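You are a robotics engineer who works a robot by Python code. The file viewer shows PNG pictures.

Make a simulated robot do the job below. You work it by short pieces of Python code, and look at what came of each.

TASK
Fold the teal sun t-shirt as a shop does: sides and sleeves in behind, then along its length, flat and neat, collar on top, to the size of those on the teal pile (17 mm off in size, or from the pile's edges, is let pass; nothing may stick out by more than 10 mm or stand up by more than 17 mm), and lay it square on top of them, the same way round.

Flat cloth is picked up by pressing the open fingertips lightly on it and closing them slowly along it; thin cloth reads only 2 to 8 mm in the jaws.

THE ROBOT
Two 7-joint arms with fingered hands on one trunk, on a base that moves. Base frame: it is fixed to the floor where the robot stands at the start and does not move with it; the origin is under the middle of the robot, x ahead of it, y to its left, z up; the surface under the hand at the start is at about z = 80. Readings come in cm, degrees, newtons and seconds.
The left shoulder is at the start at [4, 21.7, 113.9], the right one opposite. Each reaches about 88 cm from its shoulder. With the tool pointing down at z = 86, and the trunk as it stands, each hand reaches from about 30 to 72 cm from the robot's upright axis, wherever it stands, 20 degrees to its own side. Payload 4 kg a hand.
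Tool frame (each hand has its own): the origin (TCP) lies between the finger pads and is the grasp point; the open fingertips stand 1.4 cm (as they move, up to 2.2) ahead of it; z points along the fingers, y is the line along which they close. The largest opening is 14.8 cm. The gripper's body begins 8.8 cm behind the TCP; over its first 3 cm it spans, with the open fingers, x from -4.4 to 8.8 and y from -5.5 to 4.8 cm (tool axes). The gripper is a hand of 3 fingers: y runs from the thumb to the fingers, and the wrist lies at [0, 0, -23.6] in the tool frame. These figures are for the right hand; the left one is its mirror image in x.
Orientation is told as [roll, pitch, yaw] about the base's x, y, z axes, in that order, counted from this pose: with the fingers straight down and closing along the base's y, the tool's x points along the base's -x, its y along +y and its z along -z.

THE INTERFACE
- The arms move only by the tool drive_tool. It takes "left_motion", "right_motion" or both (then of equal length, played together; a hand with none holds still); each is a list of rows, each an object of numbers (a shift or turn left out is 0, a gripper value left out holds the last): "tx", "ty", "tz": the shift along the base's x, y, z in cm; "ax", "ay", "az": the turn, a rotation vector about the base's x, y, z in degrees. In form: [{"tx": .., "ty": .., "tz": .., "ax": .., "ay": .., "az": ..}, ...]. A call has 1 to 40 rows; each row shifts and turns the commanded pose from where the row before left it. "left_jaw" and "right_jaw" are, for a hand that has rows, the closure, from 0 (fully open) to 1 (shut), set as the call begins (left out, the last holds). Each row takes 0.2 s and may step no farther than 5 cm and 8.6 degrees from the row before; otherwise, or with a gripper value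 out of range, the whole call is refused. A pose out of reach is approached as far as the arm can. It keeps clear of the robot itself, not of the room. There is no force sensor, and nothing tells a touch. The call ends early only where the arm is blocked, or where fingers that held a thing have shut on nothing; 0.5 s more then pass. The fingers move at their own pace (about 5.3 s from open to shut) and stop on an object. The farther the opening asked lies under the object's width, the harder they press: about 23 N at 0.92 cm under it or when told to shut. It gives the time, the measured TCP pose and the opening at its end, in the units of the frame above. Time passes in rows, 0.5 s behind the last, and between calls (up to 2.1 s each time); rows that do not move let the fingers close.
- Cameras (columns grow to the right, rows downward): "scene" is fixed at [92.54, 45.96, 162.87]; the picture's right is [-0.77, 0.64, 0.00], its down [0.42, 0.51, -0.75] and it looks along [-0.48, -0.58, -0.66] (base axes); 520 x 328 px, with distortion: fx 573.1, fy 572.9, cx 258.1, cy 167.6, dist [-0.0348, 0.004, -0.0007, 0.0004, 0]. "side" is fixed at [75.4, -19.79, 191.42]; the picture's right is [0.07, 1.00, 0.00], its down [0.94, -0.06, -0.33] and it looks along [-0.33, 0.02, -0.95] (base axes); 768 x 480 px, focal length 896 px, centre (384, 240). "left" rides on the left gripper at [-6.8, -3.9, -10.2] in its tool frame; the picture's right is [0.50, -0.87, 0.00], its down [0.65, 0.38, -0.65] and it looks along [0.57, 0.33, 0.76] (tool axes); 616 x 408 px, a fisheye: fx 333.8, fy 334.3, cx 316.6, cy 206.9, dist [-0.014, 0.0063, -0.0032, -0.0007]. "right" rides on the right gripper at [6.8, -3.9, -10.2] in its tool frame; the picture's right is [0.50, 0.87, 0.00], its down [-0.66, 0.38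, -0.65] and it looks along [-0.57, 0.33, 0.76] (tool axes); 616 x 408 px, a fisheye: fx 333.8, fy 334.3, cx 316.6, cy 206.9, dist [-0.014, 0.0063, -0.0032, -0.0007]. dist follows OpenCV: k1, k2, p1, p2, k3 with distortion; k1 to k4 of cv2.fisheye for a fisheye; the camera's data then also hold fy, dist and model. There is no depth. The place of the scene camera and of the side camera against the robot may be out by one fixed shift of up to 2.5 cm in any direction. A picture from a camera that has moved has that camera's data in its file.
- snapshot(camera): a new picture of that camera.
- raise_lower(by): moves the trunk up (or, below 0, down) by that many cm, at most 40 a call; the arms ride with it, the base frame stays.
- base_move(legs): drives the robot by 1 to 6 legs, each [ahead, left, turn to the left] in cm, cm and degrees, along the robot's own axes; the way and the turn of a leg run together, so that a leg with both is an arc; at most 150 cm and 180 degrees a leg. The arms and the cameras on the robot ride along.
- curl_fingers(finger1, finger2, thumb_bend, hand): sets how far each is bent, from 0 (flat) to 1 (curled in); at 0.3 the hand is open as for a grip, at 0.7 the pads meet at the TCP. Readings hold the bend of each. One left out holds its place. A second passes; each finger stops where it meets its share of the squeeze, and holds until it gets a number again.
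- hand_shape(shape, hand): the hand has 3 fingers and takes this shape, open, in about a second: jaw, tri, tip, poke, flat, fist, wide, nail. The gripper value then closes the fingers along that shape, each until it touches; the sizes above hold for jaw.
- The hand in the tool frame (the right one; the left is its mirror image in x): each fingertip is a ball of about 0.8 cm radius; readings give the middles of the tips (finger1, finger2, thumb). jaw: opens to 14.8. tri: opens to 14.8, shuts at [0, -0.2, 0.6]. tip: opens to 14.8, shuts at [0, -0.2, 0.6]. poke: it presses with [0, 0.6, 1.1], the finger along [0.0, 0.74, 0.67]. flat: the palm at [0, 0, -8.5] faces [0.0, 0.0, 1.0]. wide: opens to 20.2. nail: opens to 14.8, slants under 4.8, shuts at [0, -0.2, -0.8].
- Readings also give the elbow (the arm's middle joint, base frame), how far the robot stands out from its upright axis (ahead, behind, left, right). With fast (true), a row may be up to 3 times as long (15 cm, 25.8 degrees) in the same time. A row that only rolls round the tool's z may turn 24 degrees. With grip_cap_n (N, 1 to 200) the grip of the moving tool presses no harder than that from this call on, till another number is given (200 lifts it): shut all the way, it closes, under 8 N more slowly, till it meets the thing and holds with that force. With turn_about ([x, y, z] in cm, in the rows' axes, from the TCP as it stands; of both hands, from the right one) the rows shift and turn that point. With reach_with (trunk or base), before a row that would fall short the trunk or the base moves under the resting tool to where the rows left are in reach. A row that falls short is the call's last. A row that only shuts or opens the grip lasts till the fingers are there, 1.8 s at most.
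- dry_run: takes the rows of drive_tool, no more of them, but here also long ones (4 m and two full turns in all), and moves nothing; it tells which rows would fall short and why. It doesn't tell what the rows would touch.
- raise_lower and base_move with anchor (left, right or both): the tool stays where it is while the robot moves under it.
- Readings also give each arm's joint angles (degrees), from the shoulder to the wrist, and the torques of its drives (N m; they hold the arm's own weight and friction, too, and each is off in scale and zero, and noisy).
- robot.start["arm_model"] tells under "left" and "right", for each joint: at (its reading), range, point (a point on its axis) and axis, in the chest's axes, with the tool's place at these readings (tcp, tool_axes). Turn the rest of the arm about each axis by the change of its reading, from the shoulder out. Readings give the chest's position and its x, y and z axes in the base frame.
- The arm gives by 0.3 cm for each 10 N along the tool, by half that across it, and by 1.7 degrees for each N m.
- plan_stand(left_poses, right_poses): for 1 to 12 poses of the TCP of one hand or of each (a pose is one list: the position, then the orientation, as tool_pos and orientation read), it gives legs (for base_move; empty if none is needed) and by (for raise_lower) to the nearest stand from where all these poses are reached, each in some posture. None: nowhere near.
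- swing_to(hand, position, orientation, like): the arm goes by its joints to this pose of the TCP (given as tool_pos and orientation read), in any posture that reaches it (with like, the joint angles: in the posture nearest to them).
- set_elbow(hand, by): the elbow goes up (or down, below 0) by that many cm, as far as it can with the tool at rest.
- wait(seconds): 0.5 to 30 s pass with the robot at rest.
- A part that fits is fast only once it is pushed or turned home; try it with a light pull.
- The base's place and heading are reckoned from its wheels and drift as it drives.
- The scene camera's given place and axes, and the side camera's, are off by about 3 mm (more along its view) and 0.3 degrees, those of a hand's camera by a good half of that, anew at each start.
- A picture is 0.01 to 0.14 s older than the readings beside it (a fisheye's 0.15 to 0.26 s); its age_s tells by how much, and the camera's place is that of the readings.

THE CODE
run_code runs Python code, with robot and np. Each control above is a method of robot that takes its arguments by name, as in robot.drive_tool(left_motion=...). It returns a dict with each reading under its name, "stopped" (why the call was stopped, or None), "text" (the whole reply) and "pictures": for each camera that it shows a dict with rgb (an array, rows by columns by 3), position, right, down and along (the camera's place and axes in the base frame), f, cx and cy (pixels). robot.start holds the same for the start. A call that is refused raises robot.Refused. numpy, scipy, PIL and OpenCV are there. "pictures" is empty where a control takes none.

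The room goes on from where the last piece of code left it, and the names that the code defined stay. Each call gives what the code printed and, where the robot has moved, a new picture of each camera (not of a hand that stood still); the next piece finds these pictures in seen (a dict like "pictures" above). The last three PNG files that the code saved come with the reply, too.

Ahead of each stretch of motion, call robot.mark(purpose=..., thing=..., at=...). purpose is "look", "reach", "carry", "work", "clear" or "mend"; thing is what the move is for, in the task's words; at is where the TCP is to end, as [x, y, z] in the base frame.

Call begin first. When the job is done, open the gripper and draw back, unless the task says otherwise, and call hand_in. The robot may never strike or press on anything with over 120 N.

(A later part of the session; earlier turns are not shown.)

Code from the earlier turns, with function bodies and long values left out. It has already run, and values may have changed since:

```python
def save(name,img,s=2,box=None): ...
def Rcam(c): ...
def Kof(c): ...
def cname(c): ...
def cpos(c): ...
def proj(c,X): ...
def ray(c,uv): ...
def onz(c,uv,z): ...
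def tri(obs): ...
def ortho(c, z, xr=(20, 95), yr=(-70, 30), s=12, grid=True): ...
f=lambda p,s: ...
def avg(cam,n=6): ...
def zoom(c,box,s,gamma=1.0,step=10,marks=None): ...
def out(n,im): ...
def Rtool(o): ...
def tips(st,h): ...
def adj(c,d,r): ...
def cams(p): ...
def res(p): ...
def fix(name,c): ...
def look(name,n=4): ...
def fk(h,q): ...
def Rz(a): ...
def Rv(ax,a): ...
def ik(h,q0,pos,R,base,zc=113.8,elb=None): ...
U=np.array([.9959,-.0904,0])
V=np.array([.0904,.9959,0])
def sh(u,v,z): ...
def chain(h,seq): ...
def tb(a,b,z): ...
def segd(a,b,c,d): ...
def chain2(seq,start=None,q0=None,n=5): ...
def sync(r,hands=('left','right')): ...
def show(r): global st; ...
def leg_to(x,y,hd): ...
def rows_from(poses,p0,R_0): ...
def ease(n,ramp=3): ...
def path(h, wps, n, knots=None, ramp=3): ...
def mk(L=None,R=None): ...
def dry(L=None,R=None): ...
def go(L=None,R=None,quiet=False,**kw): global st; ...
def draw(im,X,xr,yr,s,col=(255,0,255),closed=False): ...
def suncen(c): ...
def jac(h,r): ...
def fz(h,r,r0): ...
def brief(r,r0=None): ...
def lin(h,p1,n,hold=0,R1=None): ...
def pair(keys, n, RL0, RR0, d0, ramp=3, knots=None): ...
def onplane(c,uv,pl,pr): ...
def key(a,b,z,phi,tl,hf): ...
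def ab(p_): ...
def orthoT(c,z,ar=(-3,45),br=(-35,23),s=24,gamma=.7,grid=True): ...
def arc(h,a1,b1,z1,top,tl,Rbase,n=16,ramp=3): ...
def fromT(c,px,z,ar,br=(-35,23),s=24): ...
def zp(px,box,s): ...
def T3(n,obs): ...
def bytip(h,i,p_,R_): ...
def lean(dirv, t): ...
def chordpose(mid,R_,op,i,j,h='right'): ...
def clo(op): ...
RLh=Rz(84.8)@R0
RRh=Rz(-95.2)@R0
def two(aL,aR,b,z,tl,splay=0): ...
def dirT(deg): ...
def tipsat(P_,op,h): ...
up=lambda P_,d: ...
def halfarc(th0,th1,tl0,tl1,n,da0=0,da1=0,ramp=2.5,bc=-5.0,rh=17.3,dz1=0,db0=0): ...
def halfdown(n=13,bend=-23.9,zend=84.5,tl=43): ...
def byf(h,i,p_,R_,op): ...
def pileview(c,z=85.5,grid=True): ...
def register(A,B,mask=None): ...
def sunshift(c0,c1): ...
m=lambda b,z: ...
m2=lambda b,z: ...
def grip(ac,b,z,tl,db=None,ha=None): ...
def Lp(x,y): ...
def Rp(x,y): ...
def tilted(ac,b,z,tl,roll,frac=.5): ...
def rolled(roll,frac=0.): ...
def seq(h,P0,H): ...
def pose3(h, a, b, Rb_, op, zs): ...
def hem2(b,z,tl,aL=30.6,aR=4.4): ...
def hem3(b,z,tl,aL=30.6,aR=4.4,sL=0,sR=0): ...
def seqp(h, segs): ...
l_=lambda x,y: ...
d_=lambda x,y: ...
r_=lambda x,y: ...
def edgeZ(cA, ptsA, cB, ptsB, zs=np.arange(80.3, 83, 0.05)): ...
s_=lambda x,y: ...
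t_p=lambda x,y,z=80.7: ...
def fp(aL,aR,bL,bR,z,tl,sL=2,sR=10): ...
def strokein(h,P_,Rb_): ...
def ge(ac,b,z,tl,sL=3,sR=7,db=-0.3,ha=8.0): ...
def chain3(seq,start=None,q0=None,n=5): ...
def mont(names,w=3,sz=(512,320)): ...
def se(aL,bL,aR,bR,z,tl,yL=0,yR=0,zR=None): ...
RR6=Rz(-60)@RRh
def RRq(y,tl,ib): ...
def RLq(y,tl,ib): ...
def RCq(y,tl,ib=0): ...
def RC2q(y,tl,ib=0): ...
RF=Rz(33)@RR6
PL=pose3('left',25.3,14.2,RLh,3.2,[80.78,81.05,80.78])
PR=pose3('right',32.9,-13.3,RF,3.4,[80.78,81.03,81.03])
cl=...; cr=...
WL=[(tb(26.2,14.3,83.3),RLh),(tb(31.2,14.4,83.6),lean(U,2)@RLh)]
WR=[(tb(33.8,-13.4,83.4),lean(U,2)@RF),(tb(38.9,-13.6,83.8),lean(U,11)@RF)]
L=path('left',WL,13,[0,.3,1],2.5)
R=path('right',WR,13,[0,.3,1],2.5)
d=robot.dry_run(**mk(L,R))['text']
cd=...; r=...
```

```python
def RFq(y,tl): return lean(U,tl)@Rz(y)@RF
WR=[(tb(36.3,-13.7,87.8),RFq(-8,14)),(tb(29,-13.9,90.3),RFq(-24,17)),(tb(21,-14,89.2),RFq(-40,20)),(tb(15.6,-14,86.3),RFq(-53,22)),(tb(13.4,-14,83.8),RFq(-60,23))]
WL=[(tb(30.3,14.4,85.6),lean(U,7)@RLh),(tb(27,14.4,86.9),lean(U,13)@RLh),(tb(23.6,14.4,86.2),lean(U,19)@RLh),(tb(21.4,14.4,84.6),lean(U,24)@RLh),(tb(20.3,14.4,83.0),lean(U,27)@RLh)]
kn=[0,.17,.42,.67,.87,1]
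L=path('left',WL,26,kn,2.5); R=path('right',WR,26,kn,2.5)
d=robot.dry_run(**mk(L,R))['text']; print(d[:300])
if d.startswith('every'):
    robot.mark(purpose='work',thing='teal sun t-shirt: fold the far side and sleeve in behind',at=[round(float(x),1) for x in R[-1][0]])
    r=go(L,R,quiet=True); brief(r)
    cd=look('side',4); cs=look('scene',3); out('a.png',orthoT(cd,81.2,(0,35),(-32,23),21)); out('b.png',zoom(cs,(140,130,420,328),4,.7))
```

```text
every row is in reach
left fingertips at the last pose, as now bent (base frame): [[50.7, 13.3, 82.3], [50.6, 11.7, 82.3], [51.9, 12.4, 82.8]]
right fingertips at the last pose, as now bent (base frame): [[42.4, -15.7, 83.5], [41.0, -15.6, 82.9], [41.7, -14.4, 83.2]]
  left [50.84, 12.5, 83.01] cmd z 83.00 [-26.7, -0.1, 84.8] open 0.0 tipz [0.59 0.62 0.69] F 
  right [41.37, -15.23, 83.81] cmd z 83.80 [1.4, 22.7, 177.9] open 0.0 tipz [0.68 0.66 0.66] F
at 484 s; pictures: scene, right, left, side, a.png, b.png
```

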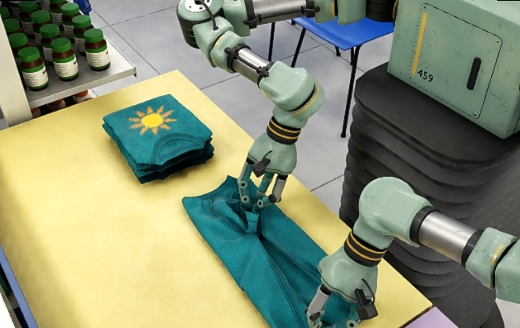

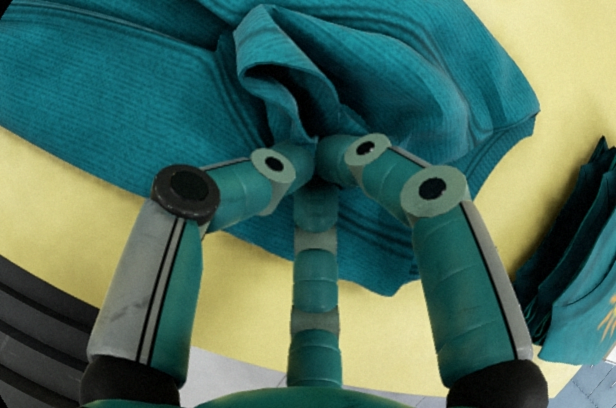

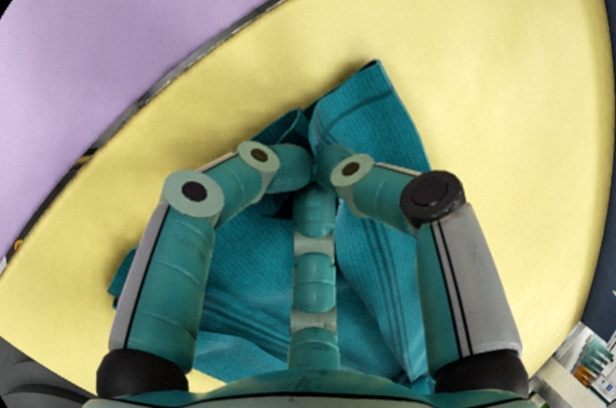

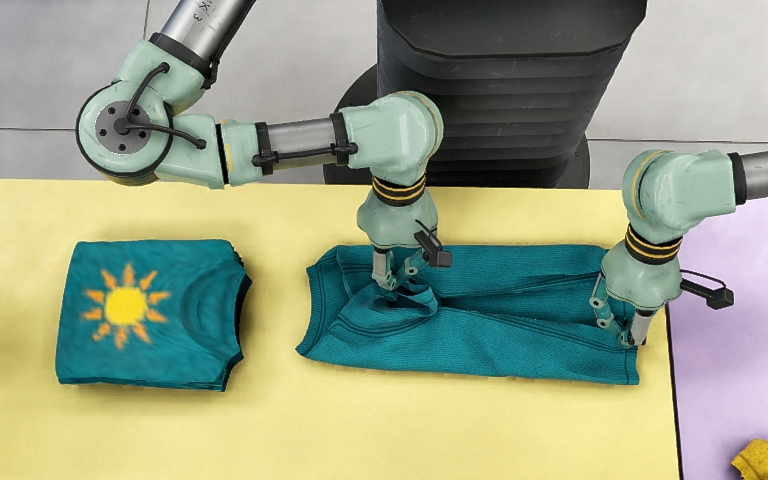

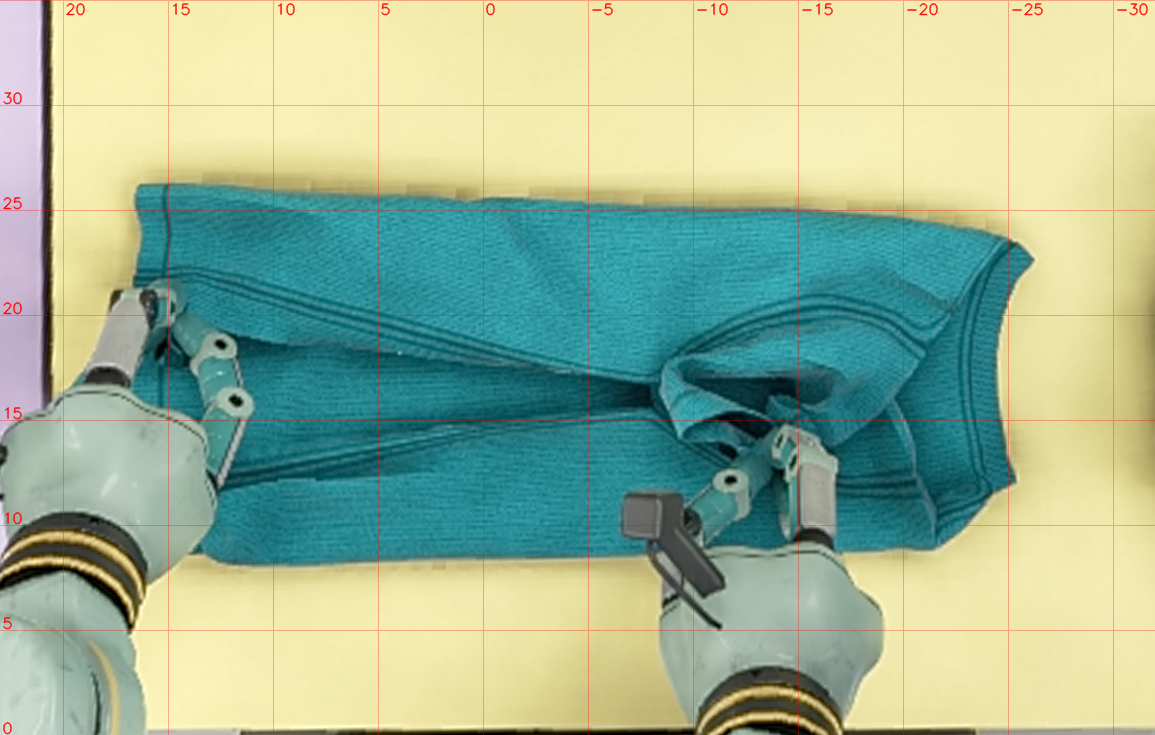

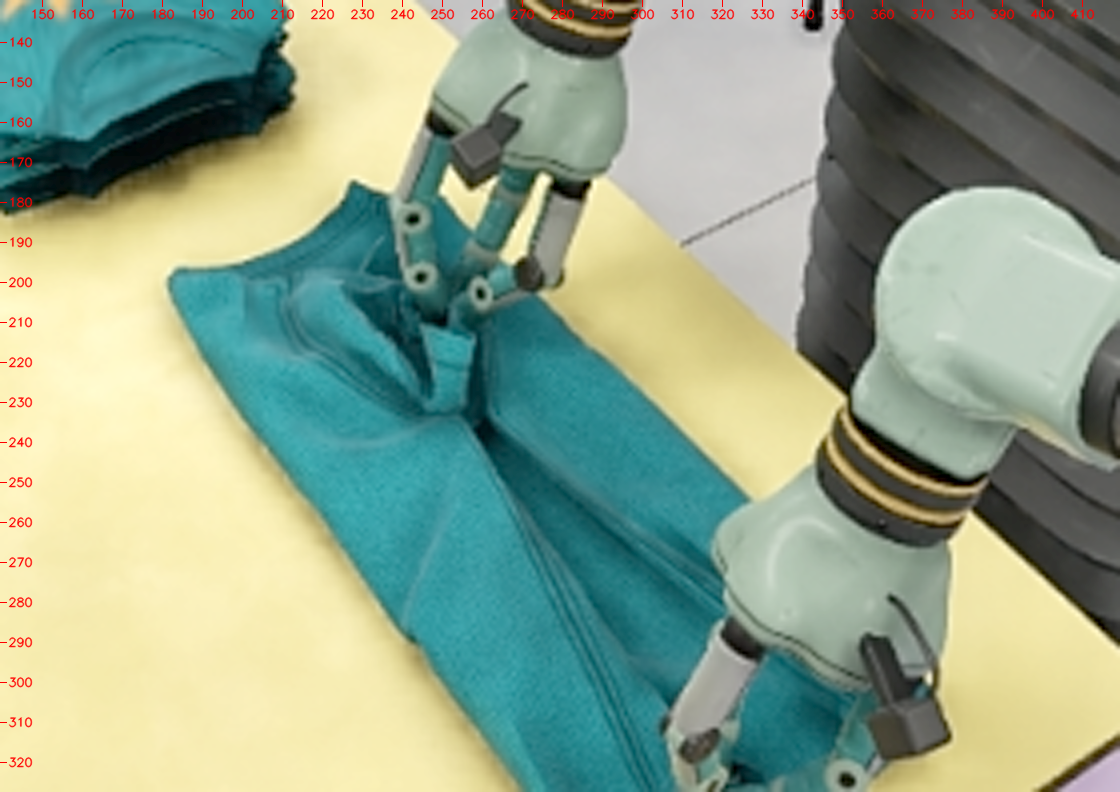

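```python
L=path('left',[(tb(19.8,14.4,82.8),lean(U,22)@RLh),(tb(19.2,14.4,82.8),lean(U,17)@RLh)],7,None,1); L+=[L[-1]]*1
R=path('right',[(tb(13.1,-14,83.4),RFq(-60,20)),(tb(12.4,-14,83.3),RFq(-60,16))],7,None,1); R+=[R[-1]]*1
robot.mark(purpose='clear',thing='teal sun t-shirt: let go of the far side',at=[round(float(x),1) for x in R[-1][0]])
r=go(L,R,quiet=True,left_jaw=clo(3.4),right_jaw=clo(3.4)); brief(r)
WL=[(tb(18.3,14.6,85.5),lean(U,14)@RLh),(tb(20.5,16,89),lean(U,2)@lean(V,-4)@RLh)]
WR=[(tb(11.5,-14.2,86),RFq(-58,13)),(tb(16.5,-21,90),lean(V,8)@RFq(-35,2))]
L=path('left',WL,12,[0,.35,1],2.5); R=path('right',WR,12,[0,.35,1],2.5)
robot.mark(purpose='reach',thing='teal sun t-shirt: far shoulder tip and far hem seam',at=[round(float(x),1) for x in R[-1][0]])
r=go(L,R,quiet=True); brief(r)
cd=look('side',4); cs=look('scene',3); cl=look('left',2); cr=look('right',2); out('a.png',orthoT(cd,81.2,(0,35),(-32,23),21)); out('b.png',zoom(cs,(170,160,300,270),8,.6)); out('c.png',zoom(cl,(120,20,500,260),3,.6,20))
```

```text
left [49.76, 12.56, 82.79] cmd z 82.80 [-17.0, -0.3, 84.8] open 3.43 tipz [0.52 0.54 0.67] F 
  right [40.35, -15.13, 83.29] cmd z 83.30 [0.8, 16.1, 177.8] open 3.37 tipz [0.52 0.57 0.63] F 
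  left [51.22, 14.06, 89.04] cmd z 89.00 [-2.0, 4.1, 84.7] open 3.43 tipz [0.52 0.54 0.67] F 
  right [43.82, -22.51, 90.01] cmd z 90.00 [-6.4, 5.5, -157.7] open 3.36 tipz [0.52 0.57 0.63] F
at 488 s; pictures: scene, right, left, side, a.png, b.png, c.png
```

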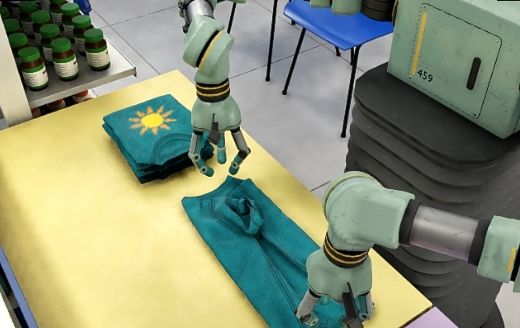

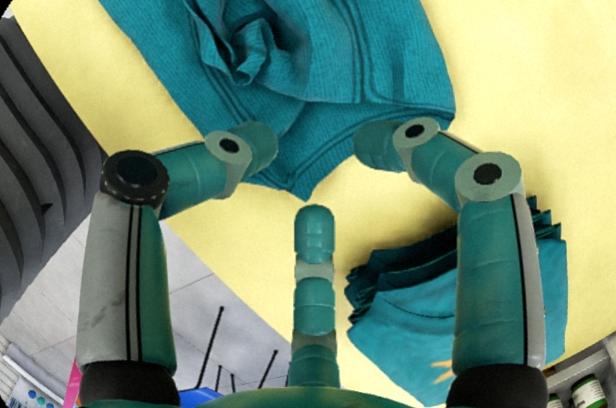

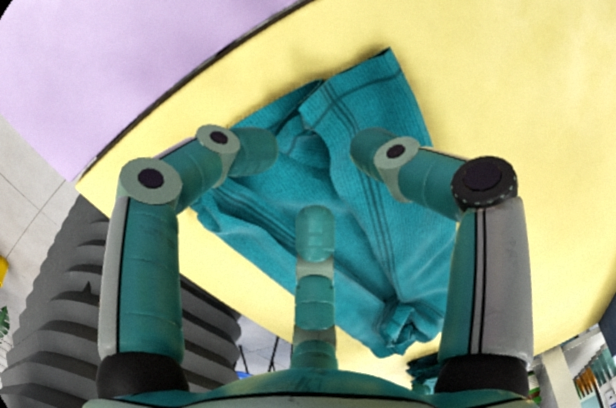

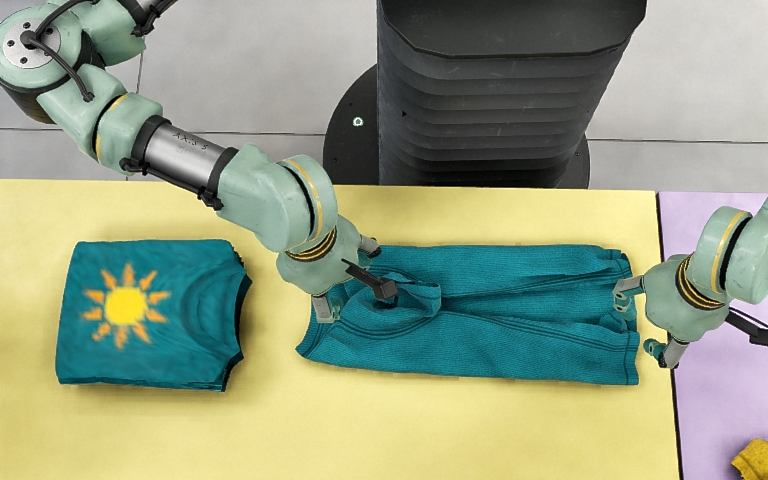

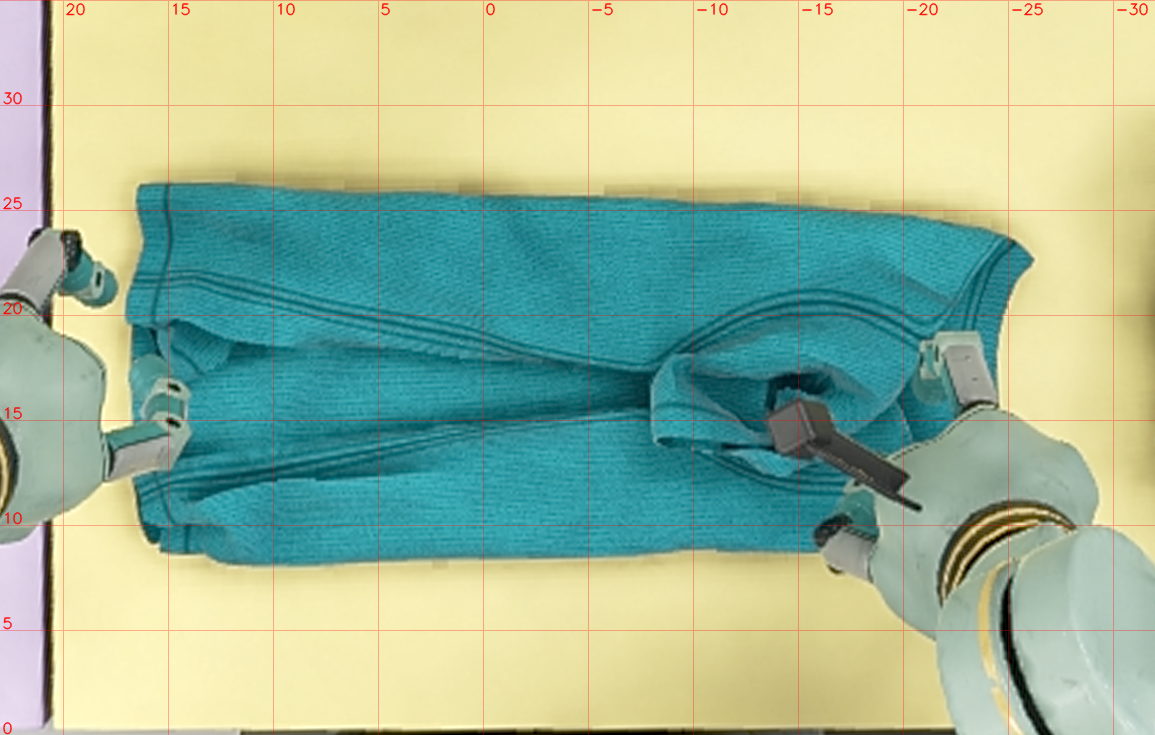

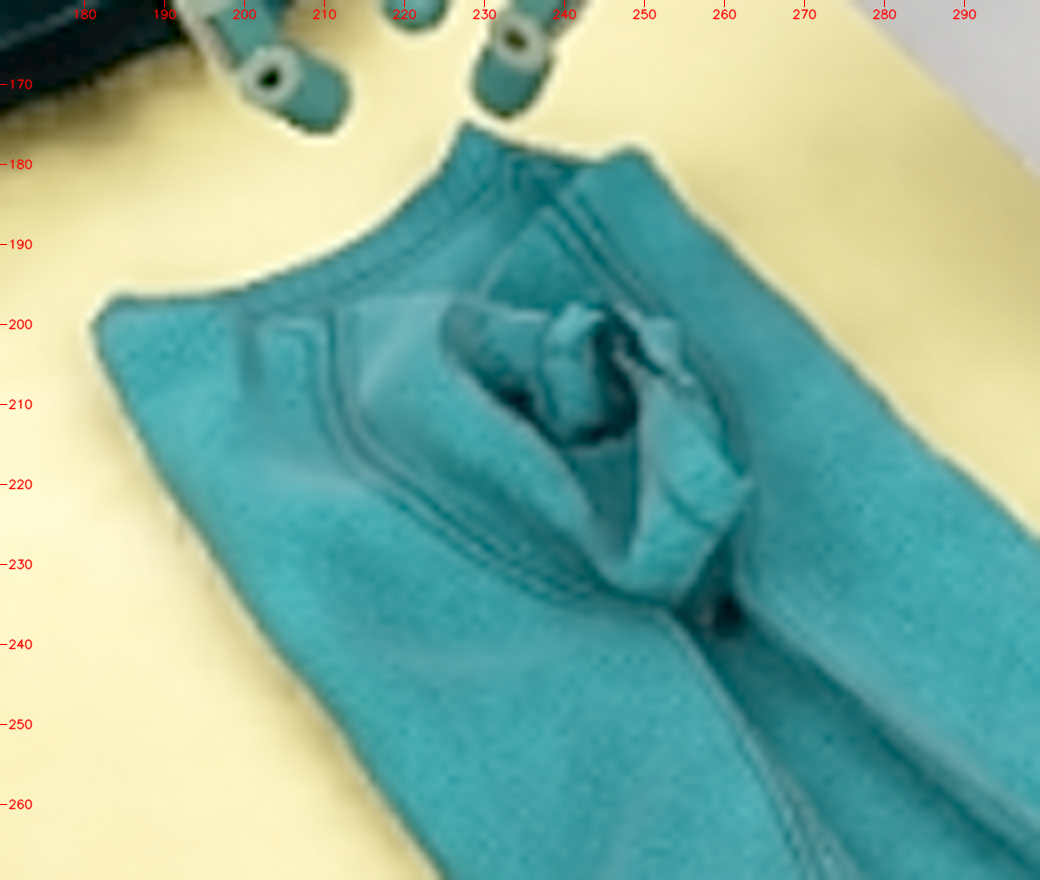

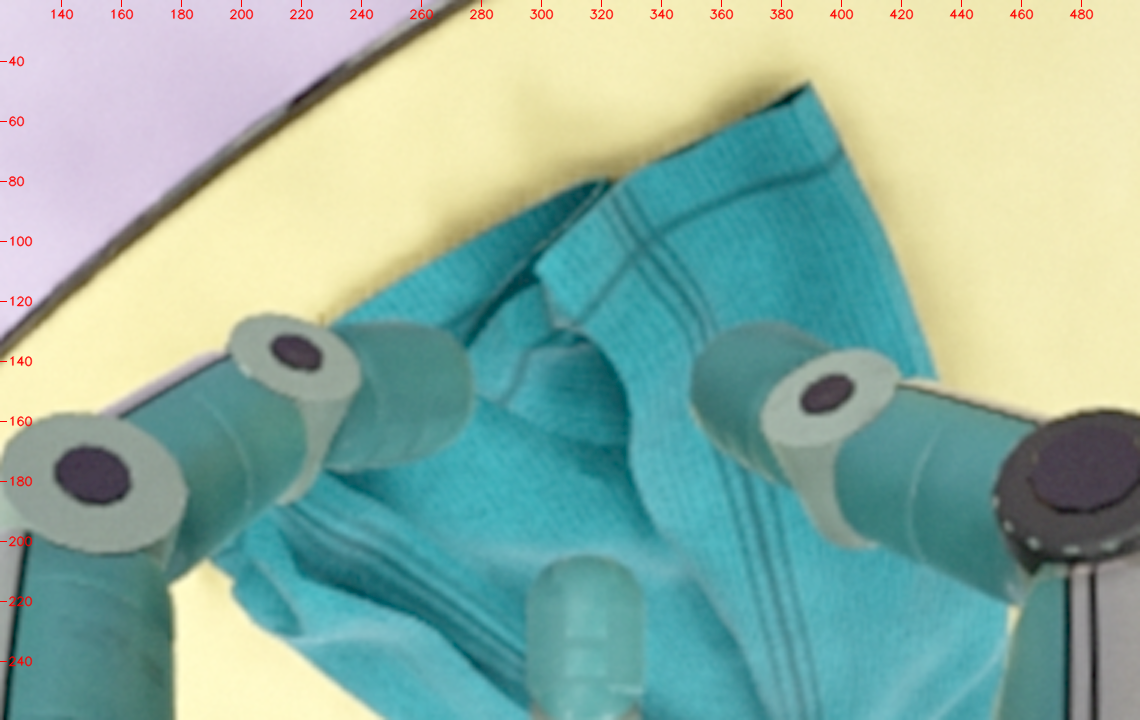

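```python
T3('sh tip',[(cr,(359,103)),(cs,(211,198))]); T3('neck base',[(cr,(451,113)),(cs,(183,199))])
T3('seam',[(cl,(334,100)),(cd,(626,346))]); T3('flap corner',[(cl,(298,108)),(cd,(639,333))]); T3('fold corner',[(cl,(390,48)),(cd,(639,385))])
RS2=Rz(56)@RR6
PR=pose3('right',19.7,-21.0,RS2,3.0,[81.55,81.35,81.4]); PL=pose3('left',21.7,14.7,RLh,3.0,[81.5,81.5,81.5])
print(tipsat(PL,3.0,'left'),tipsat(PR,3.0,'right'))
```

```text
sh tip [ 18.82 -21.33  81.86] [0.08, 0.08]
neck base [ 23.54 -24.53  81.71] [0.18, 0.18]
seam [21.7  15.12 81.8 ] [0.15, 0.15]
flap corner [20.21 16.42 83.27] [0.0, 0.0]
fold corner [26.19 16.39 81.52] [0.17, 0.17]
[[20.55 16.69 81.5 ]
 [20.55 12.71 81.5 ]
 [24.   14.7  81.5 ]] [[ 20.99 -19.1   81.55]
 [ 20.71 -23.07  81.35]
 [ 17.41 -20.84  81.4 ]]
at 488 s; pictures: none, as the robot has not moved
```

```python
PR=pose3('right',20.0,-21.2,RS2,3.0,[81.55,81.35,81.4]); PL=pose3('left',21.9,14.4,RLh,3.2,[81.65,81.7,81.5])
L=path('left',[up(PL,3),PL],12,[0,.62,1],2); R=path('right',[up(PR,3),PR],12,[0,.65,1],2)
d=robot.dry_run(**mk(L,R))['text']; print(d[:300])
if d.startswith('every'):
    robot.mark(purpose='reach',thing='teal sun t-shirt: far shoulder tip and far hem seam',at=[round(float(x),1) for x in R[-1][0]])
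    r=go(L,R,quiet=True); brief(r); print(tips(r,'left')[:,2],tips(r,'right')[:,2])
    cl=look('left',2); cr=look('right',2)
    out('b.png',zoom(cl,(200,60,440,260),4,.6,20)); out('c.png',zoom(cr,(200,60,440,260),4,.6,20))
```

```text
Traceback (most recent call last):
  File "code173", line 3, in <module>
    d=robot.dry_run(**mk(L,R))['text']; print(d[:300])
                      ~~^^^^^
  File "code10", line 41, in mk
    assert mt<=5 and ma<=8.6,(h,mt,ma)
           ^^^^^^^^^^^^^^^^^
AssertionError: ('right', np.float64(1.0252571322675128), np.float64(8.636155221703344))
at 488 s; pictures: none, as the robot has not moved
```

```python
L=path('left',[up(PL,3),PL],14,[0,.62,1],2); R=path('right',[up(PR,3),PR],14,[0,.65,1],2)
d=robot.dry_run(**mk(L,R))['text']; print(d[:300])
if d.startswith('every'):
    robot.mark(purpose='reach',thing='teal sun t-shirt: far shoulder tip and far hem seam',at=[round(float(x),1) for x in R[-1][0]])
    r=go(L,R,quiet=True); brief(r); print(tips(r,'left')[:,2],tips(r,'right')[:,2])
    cl=look('left',2); cr=look('right',2)
    out('b.png',zoom(cl,(200,60,440,260),4,.6,20)); out('c.png',zoom(cr,(200,60,440,260),4,.6,20))
```

```text
every row is in reach
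left fingertips at the last pose, as now bent (base frame): [[51.4, 14.7, 81.7], [51.1, 10.3, 81.7], [54.9, 12.1, 81.5]]
right fingertips at the last pose, as now bent (base frame): [[48.9, -21.0, 81.6], [48.2, -25.4, 81.3], [44.8, -22.6, 81.4]]
  left [52.47, 12.36, 82.26] cmd z 82.22 [2.7, 0.6, 84.8] open 3.43 tipz [0.52 0.54 0.67] F 
  right [47.31, -23.09, 82.01] cmd z 82.03 [0.7, 3.1, -99.5] open 3.36 tipz [0.52 0.57 0.63] F 
[81.78 81.8  81.47] [81.63 81.34 81.35]
at 492 s; pictures: scene, right, left, side, b.png, c.png
```

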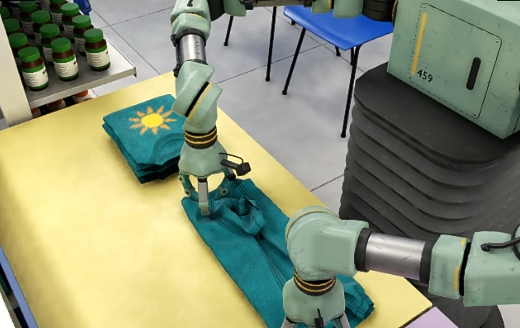

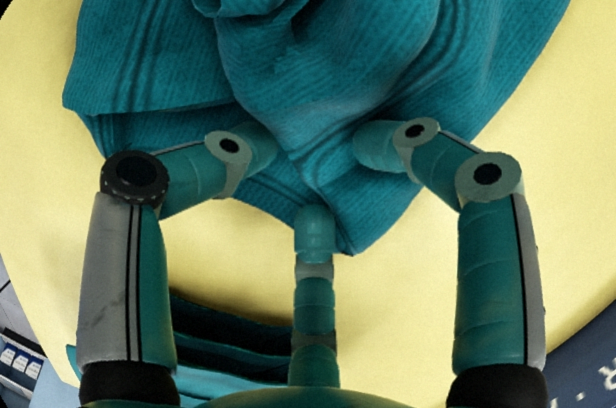

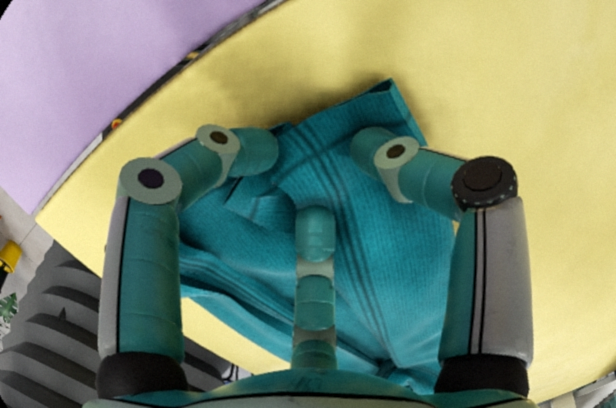

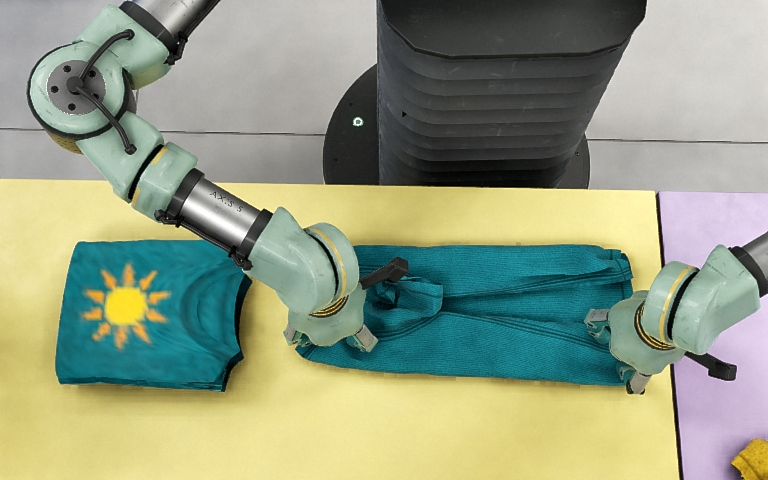

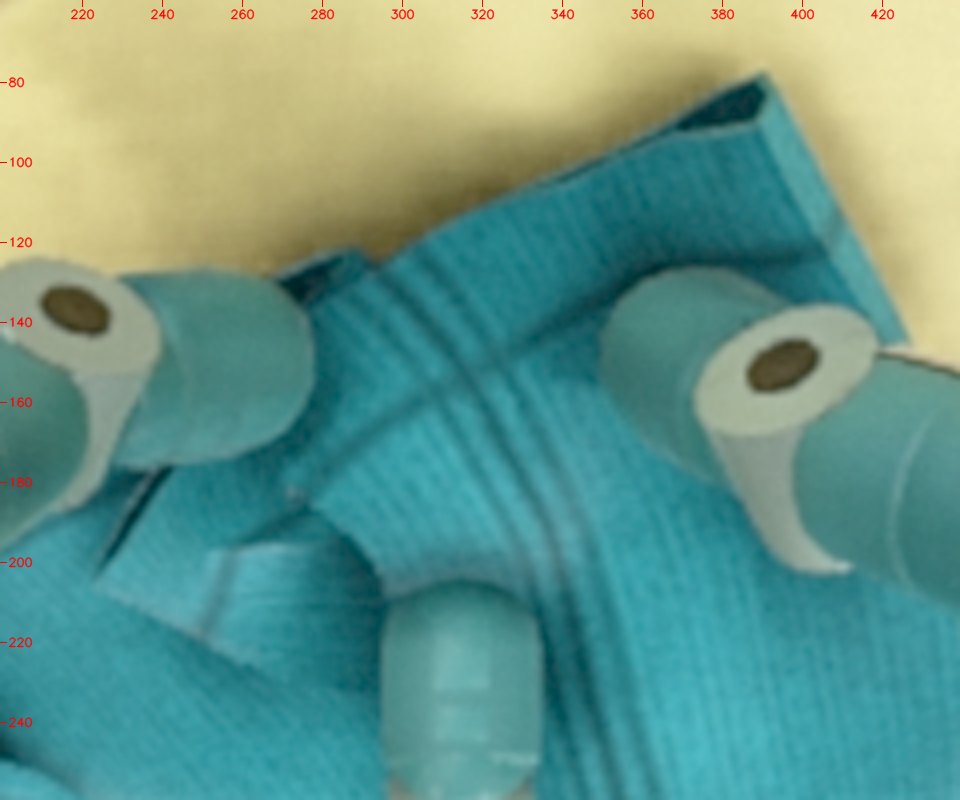

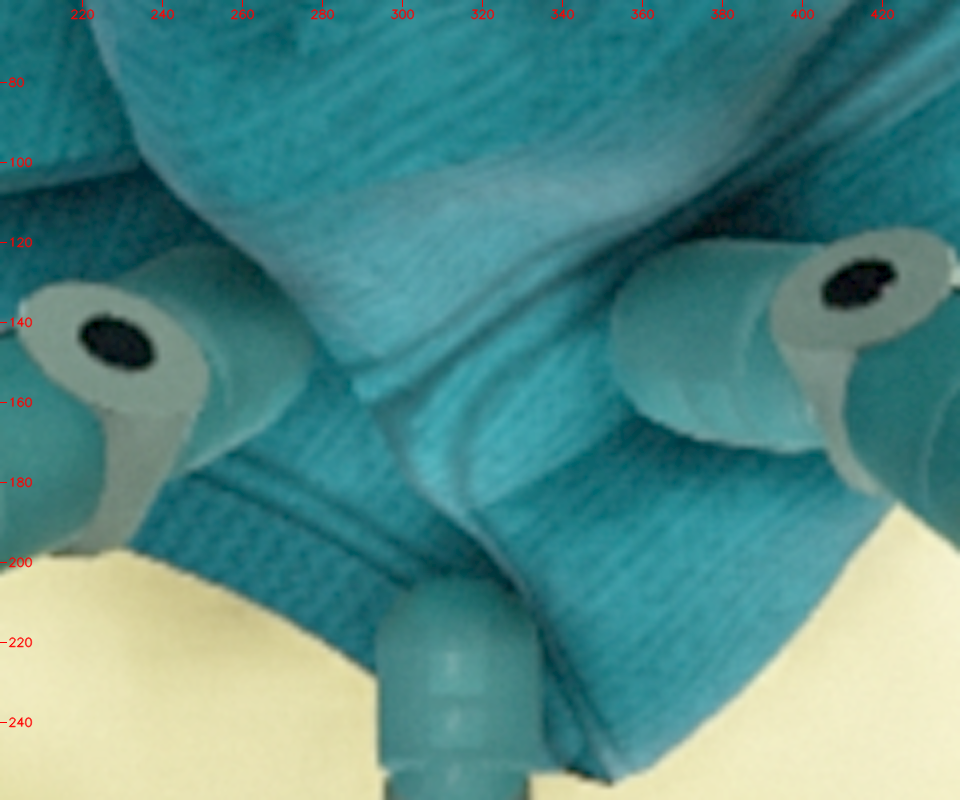

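```python
L=lin('left',PL[0]+[0,0,-0.08],1,7); R=lin('right',PR[0]+[0,0,0.0],1,7)
r=go(L,R,quiet=True,left_jaw=1,right_jaw=1); print(r['left_fingertips'],r['right_fingertips'])
RS3=lean(V,8)@Rz(15)@RS2
WR=[(tb(21,-21.5,84),lean(V,4)@Rz(6)@RS2),(tb(23.4,-22.2,84.6),RS3)]
WL=[(tb(23.3,14.2,85.5),RLh),(tb(29,13.2,85.8),lean(U,-6)@RLh)]
L=path('left',WL,13,[0,.42,1],2.5); R=path('right',WR,13,[0,.42,1],2.5)
d=robot.dry_run(**mk(L,R))['text']; print(d[:300])
if d.startswith('every'):
    robot.mark(purpose='work',thing='teal sun t-shirt: set the far fold straight',at=[round(float(x),1) for x in R[-1][0]])
    r=go(L,R,quiet=True); brief(r)
    cd=look('side',4); cs=look('scene',3); out('a.png',orthoT(cd,81.2,(0,35),(-32,23),21)); out('b.png',zoom(cs,(140,130,420,328),4,.7))
```

```text
[[-0.71, 0.45, 0.78], [0.85, 0.56, 0.73], [0.04, -0.72, 0.77]] [[0.85, 0.58, 0.77], [-0.71, 0.57, 0.6], [0.09, -0.63, 0.66]]
every row is in reach
left fingertips at the last pose, as now bent (base frame): [[58.9, 11.3, 85.1], [58.8, 9.8, 85.1], [60.1, 10.5, 84.9]]
right fingertips at the last pose, as now bent (base frame): [[51.1, -23.4, 84.0], [51.3, -24.8, 83.9], [50.0, -24.3, 83.9]]
  left [59.38, 10.46, 85.8] cmd z 85.80 [6.0, 0.0, 84.7] open 0.0 tipz [0.78 0.73 0.77] F 
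  right [50.64, -24.4, 84.53] cmd z 84.60 [1.7, 7.8, -84.2] open 0.0 tipz [0.72 0.6  0.66] F
at 499 s; pictures: scene, right, left, side, a.png, b.png
```

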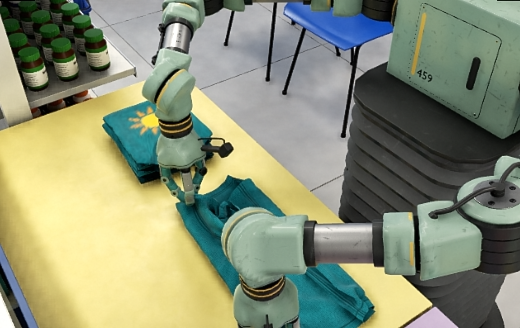

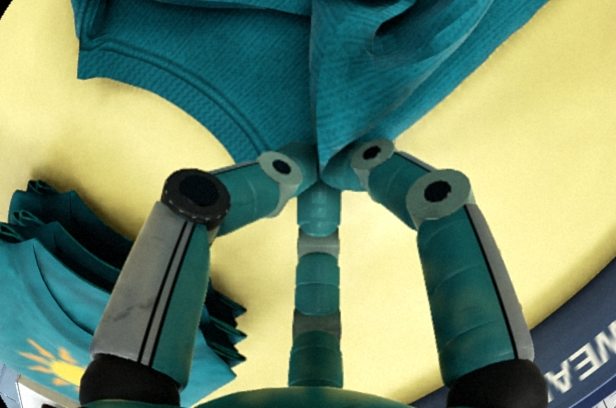

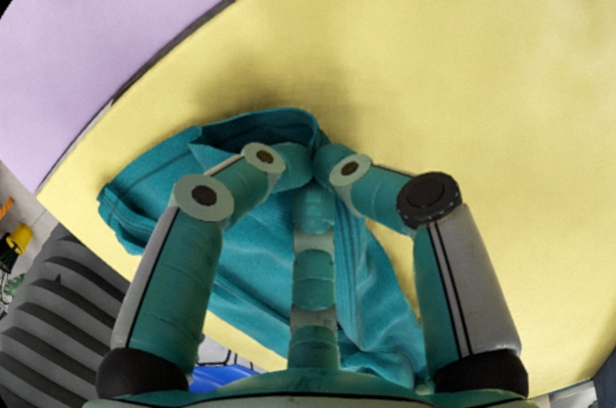

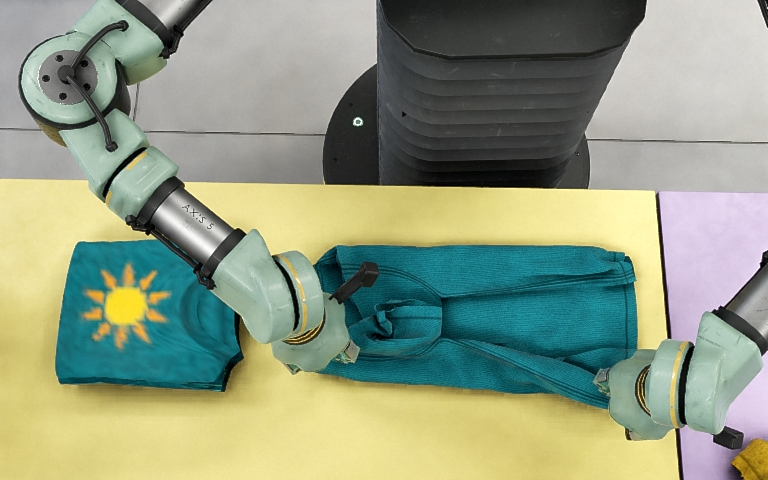

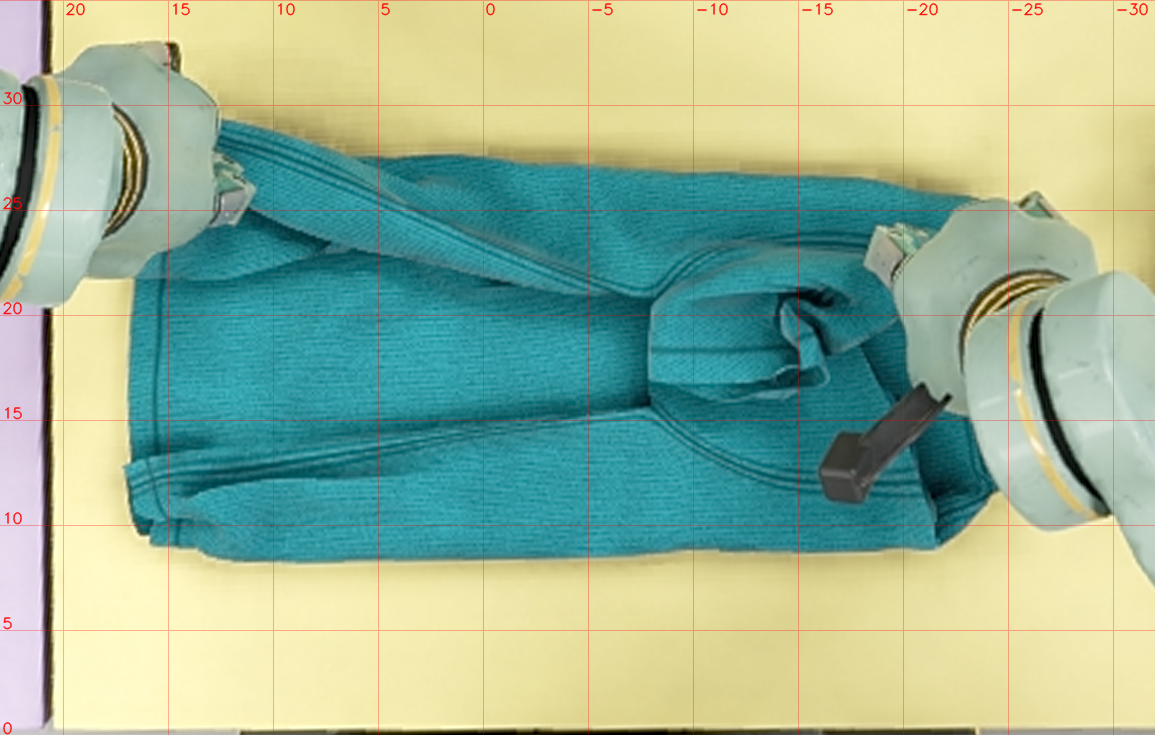

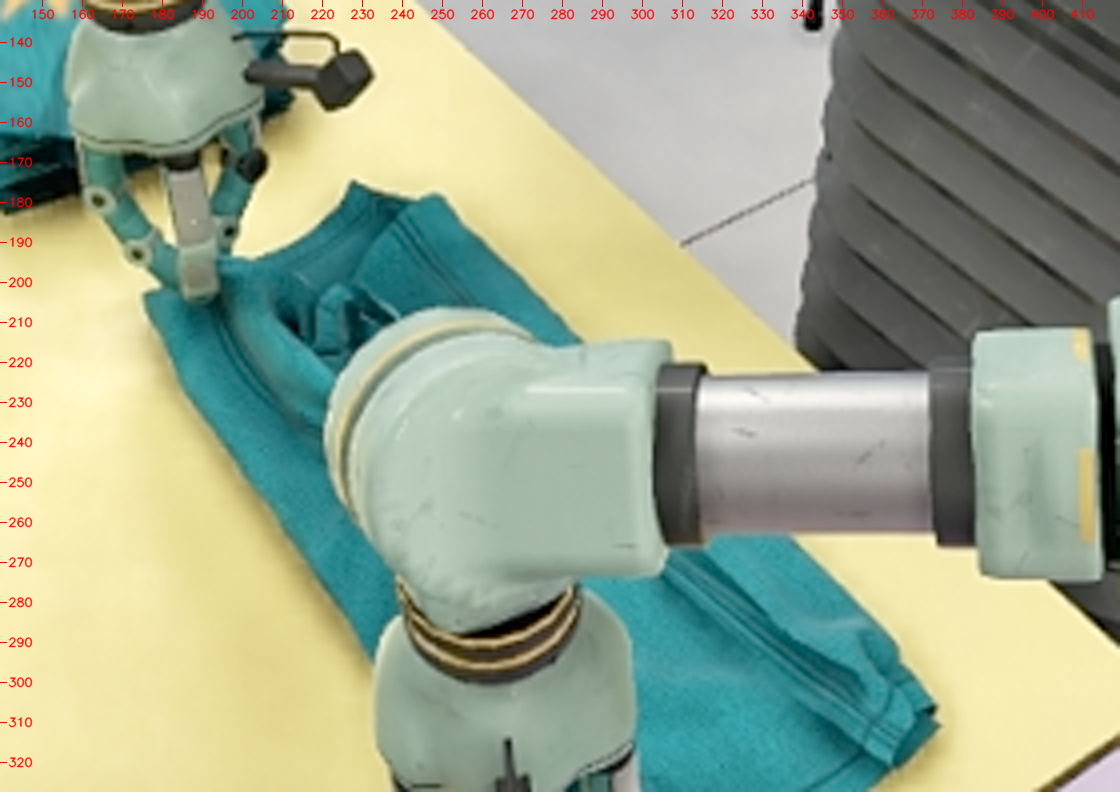

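```python
WL=[(tb(31.6,12.4,84.8),lean(U,-8)@RLh),(tb(29.5,13.2,86.5),lean(U,0)@RLh),(tb(25.5,14.2,87.3),lean(U,9)@RLh),(tb(21.5,14.5,85.8),lean(U,17)@RLh),(tb(19.3,14.5,82.9),lean(U,22)@RLh)]
WR=[(tb(23.4,-22.2,84.6),RS3),(tb(23.35,-22.2,84.55),RS3),(tb(23.1,-22.25,84.3),RS3),(tb(22.7,-22.3,83.6),RS3),(tb(22.4,-22.35,82.8),RS3)]
kn=[0,.2,.38,.58,.79,1]
L=path('left',WL,22,kn,2); R=path('right',WR,22,kn,2)
d=robot.dry_run(**mk(L,R))['text']; print(d[:300])
if d.startswith('every'):
    robot.mark(purpose='work',thing='teal sun t-shirt: set the far fold straight',at=[round(float(x),1) for x in L[-1][0]])
    r=go(L,R,quiet=True); brief(r)
    cd=look('side',4); cs=look('scene',3); out('a.png',orthoT(cd,81.2,(0,35),(-32,23),21)); out('b.png',zoom(cs,(140,130,420,328),4,.7))
```

```text
every row is in reach
left fingertips at the last pose, as now bent (base frame): [[49.8, 13.4, 82.0], [49.6, 11.9, 82.0], [50.9, 12.6, 82.5]]
right fingertips at the last pose, as now bent (base frame): [[50.1, -23.5, 82.2], [50.3, -24.9, 82.1], [49.0, -24.3, 82.1]]
  left [49.87, 12.66, 82.92] cmd z 82.90 [-21.8, 0.0, 84.7] open 0.0 tipz [0.78 0.73 0.77] F 
  right [49.61, -24.4, 82.75] cmd z 82.80 [1.7, 7.7, -84.2] open 0.0 tipz [0.72 0.6  0.66] F
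at 504 s; pictures: scene, right, left, side, a.png, b.png
```

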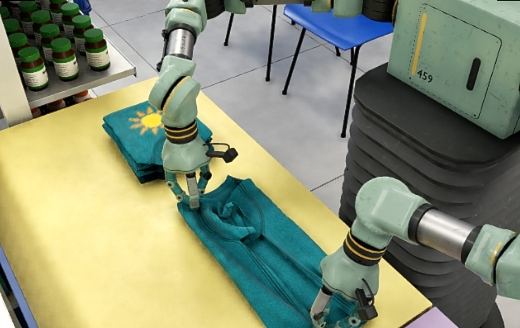

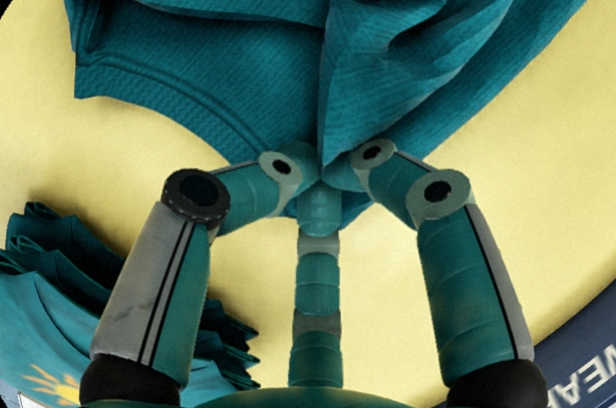

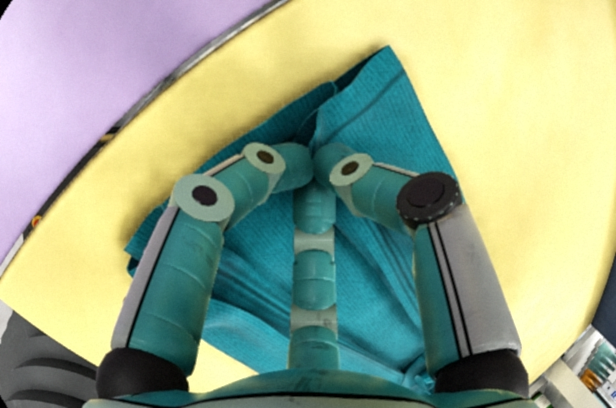

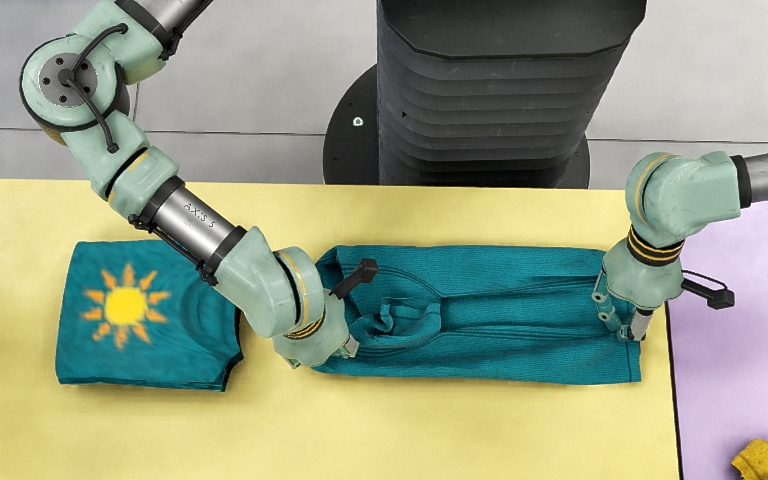

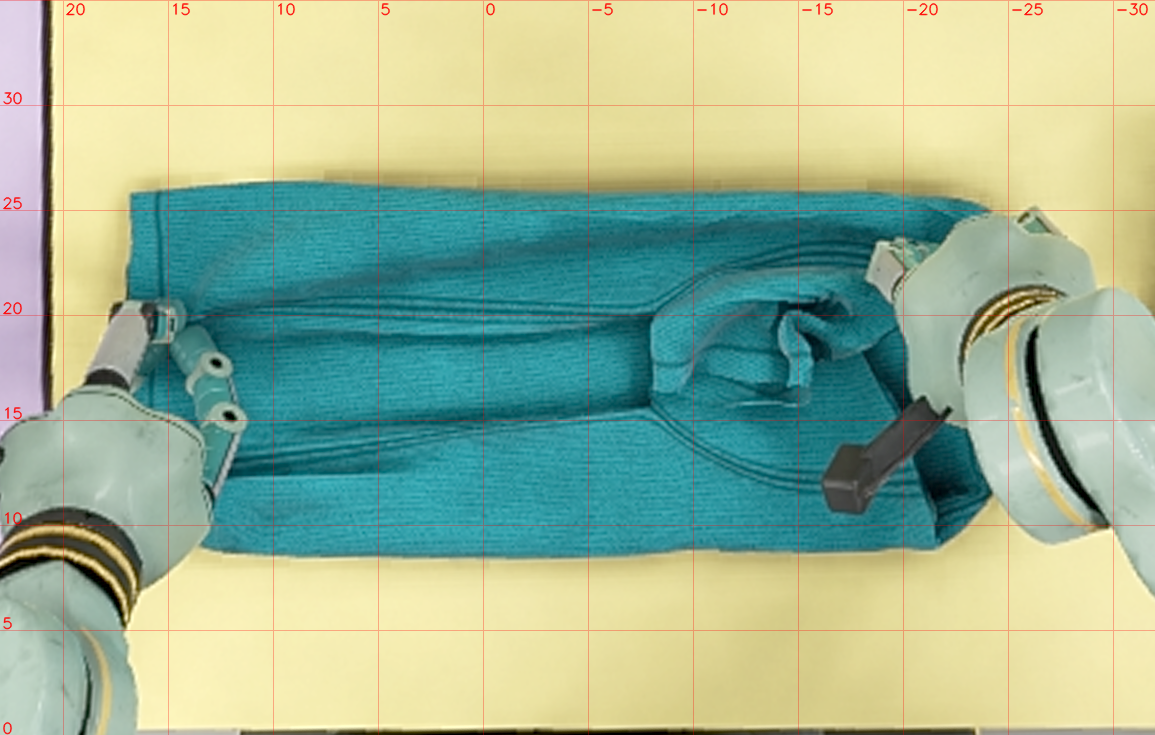

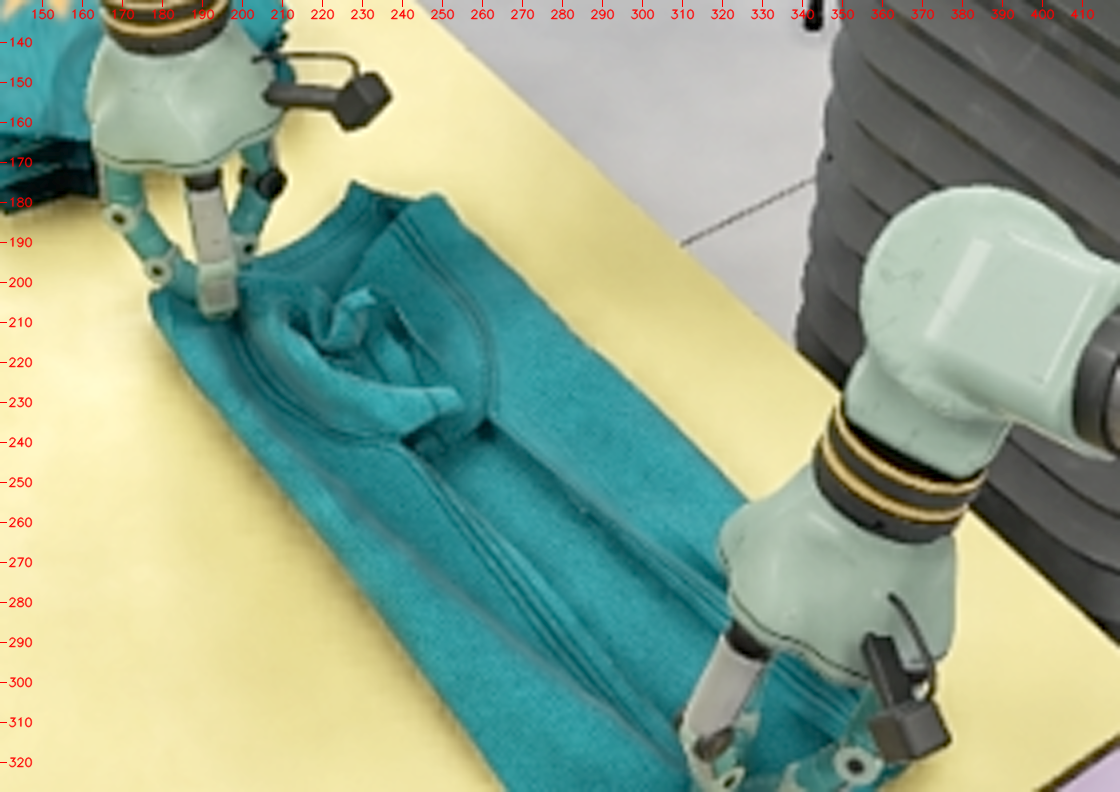

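```python
L=path('left',[(tb(18.8,14.5,82.7),lean(U,17)@RLh),(tb(18.0,14.5,82.7),lean(U,10)@RLh)],7,None,1); L+=[L[-1]]*1
R=path('right',[(tb(22.3,-22.4,82.6),RS3),(tb(22.1,-22.5,82.5),RS3)],5,None,1); R+=[R[-1]]*3
robot.mark(purpose='clear',thing='teal sun t-shirt: let go of the far side',at=[round(float(x),1) for x in R[-1][0]])
r=go(L,R,quiet=True,left_jaw=clo(3.4),right_jaw=clo(3.4)); brief(r)
WL=[(tb(17.3,14.6,85.3),lean(U,7)@RLh),(tb(13,15.5,88.5),lean(V,-3)@RLh)]
WR=[(tb(22,-22.7,86),RS3),(tb(16,-17,90.5),lean(V,6)@RRh)]
L=path('left',WL,12,[0,.35,1],2.5); R=path('right',WR,12,[0,.35,1],2.5)
robot.mark(purpose='reach',thing='teal sun t-shirt: far cuff and near hem seam',at=[round(float(x),1) for x in R[-1][0]])
r=go(L,R,quiet=True); brief(r)
cd=look('side',4); cs=look('scene',3); cl=look('left',2); cr=look('right',2); out('a.png',zoom(cr,(180,0,520,220),3.4,.6,20)); out('b.png',zoom(cs,(170,160,300,270),8,.6)); out('c.png',zoom(cl,(160,20,500,240),3.4,.6,20))
```

```text
left [48.61, 12.81, 82.76] cmd z 82.70 [-9.9, -0.1, 84.8] open 3.44 tipz [0.6  0.65 0.59] F 
  right [49.28, -24.54, 82.48] cmd z 82.50 [1.6, 7.7, -84.2] open 3.51 tipz [0.53 0.63 0.55] F 
  left [43.67, 14.31, 88.49] cmd z 88.50 [-0.2, 3.0, 84.9] open 3.44 tipz [0.6  0.65 0.59] F 
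  right [43.7, -18.46, 90.48] cmd z 90.50 [-0.1, 6.0, -95.1] open 3.51 tipz [0.53 0.59 0.55] F
at 508 s; pictures: scene, right, left, side, a.png, b.png, c.png
```

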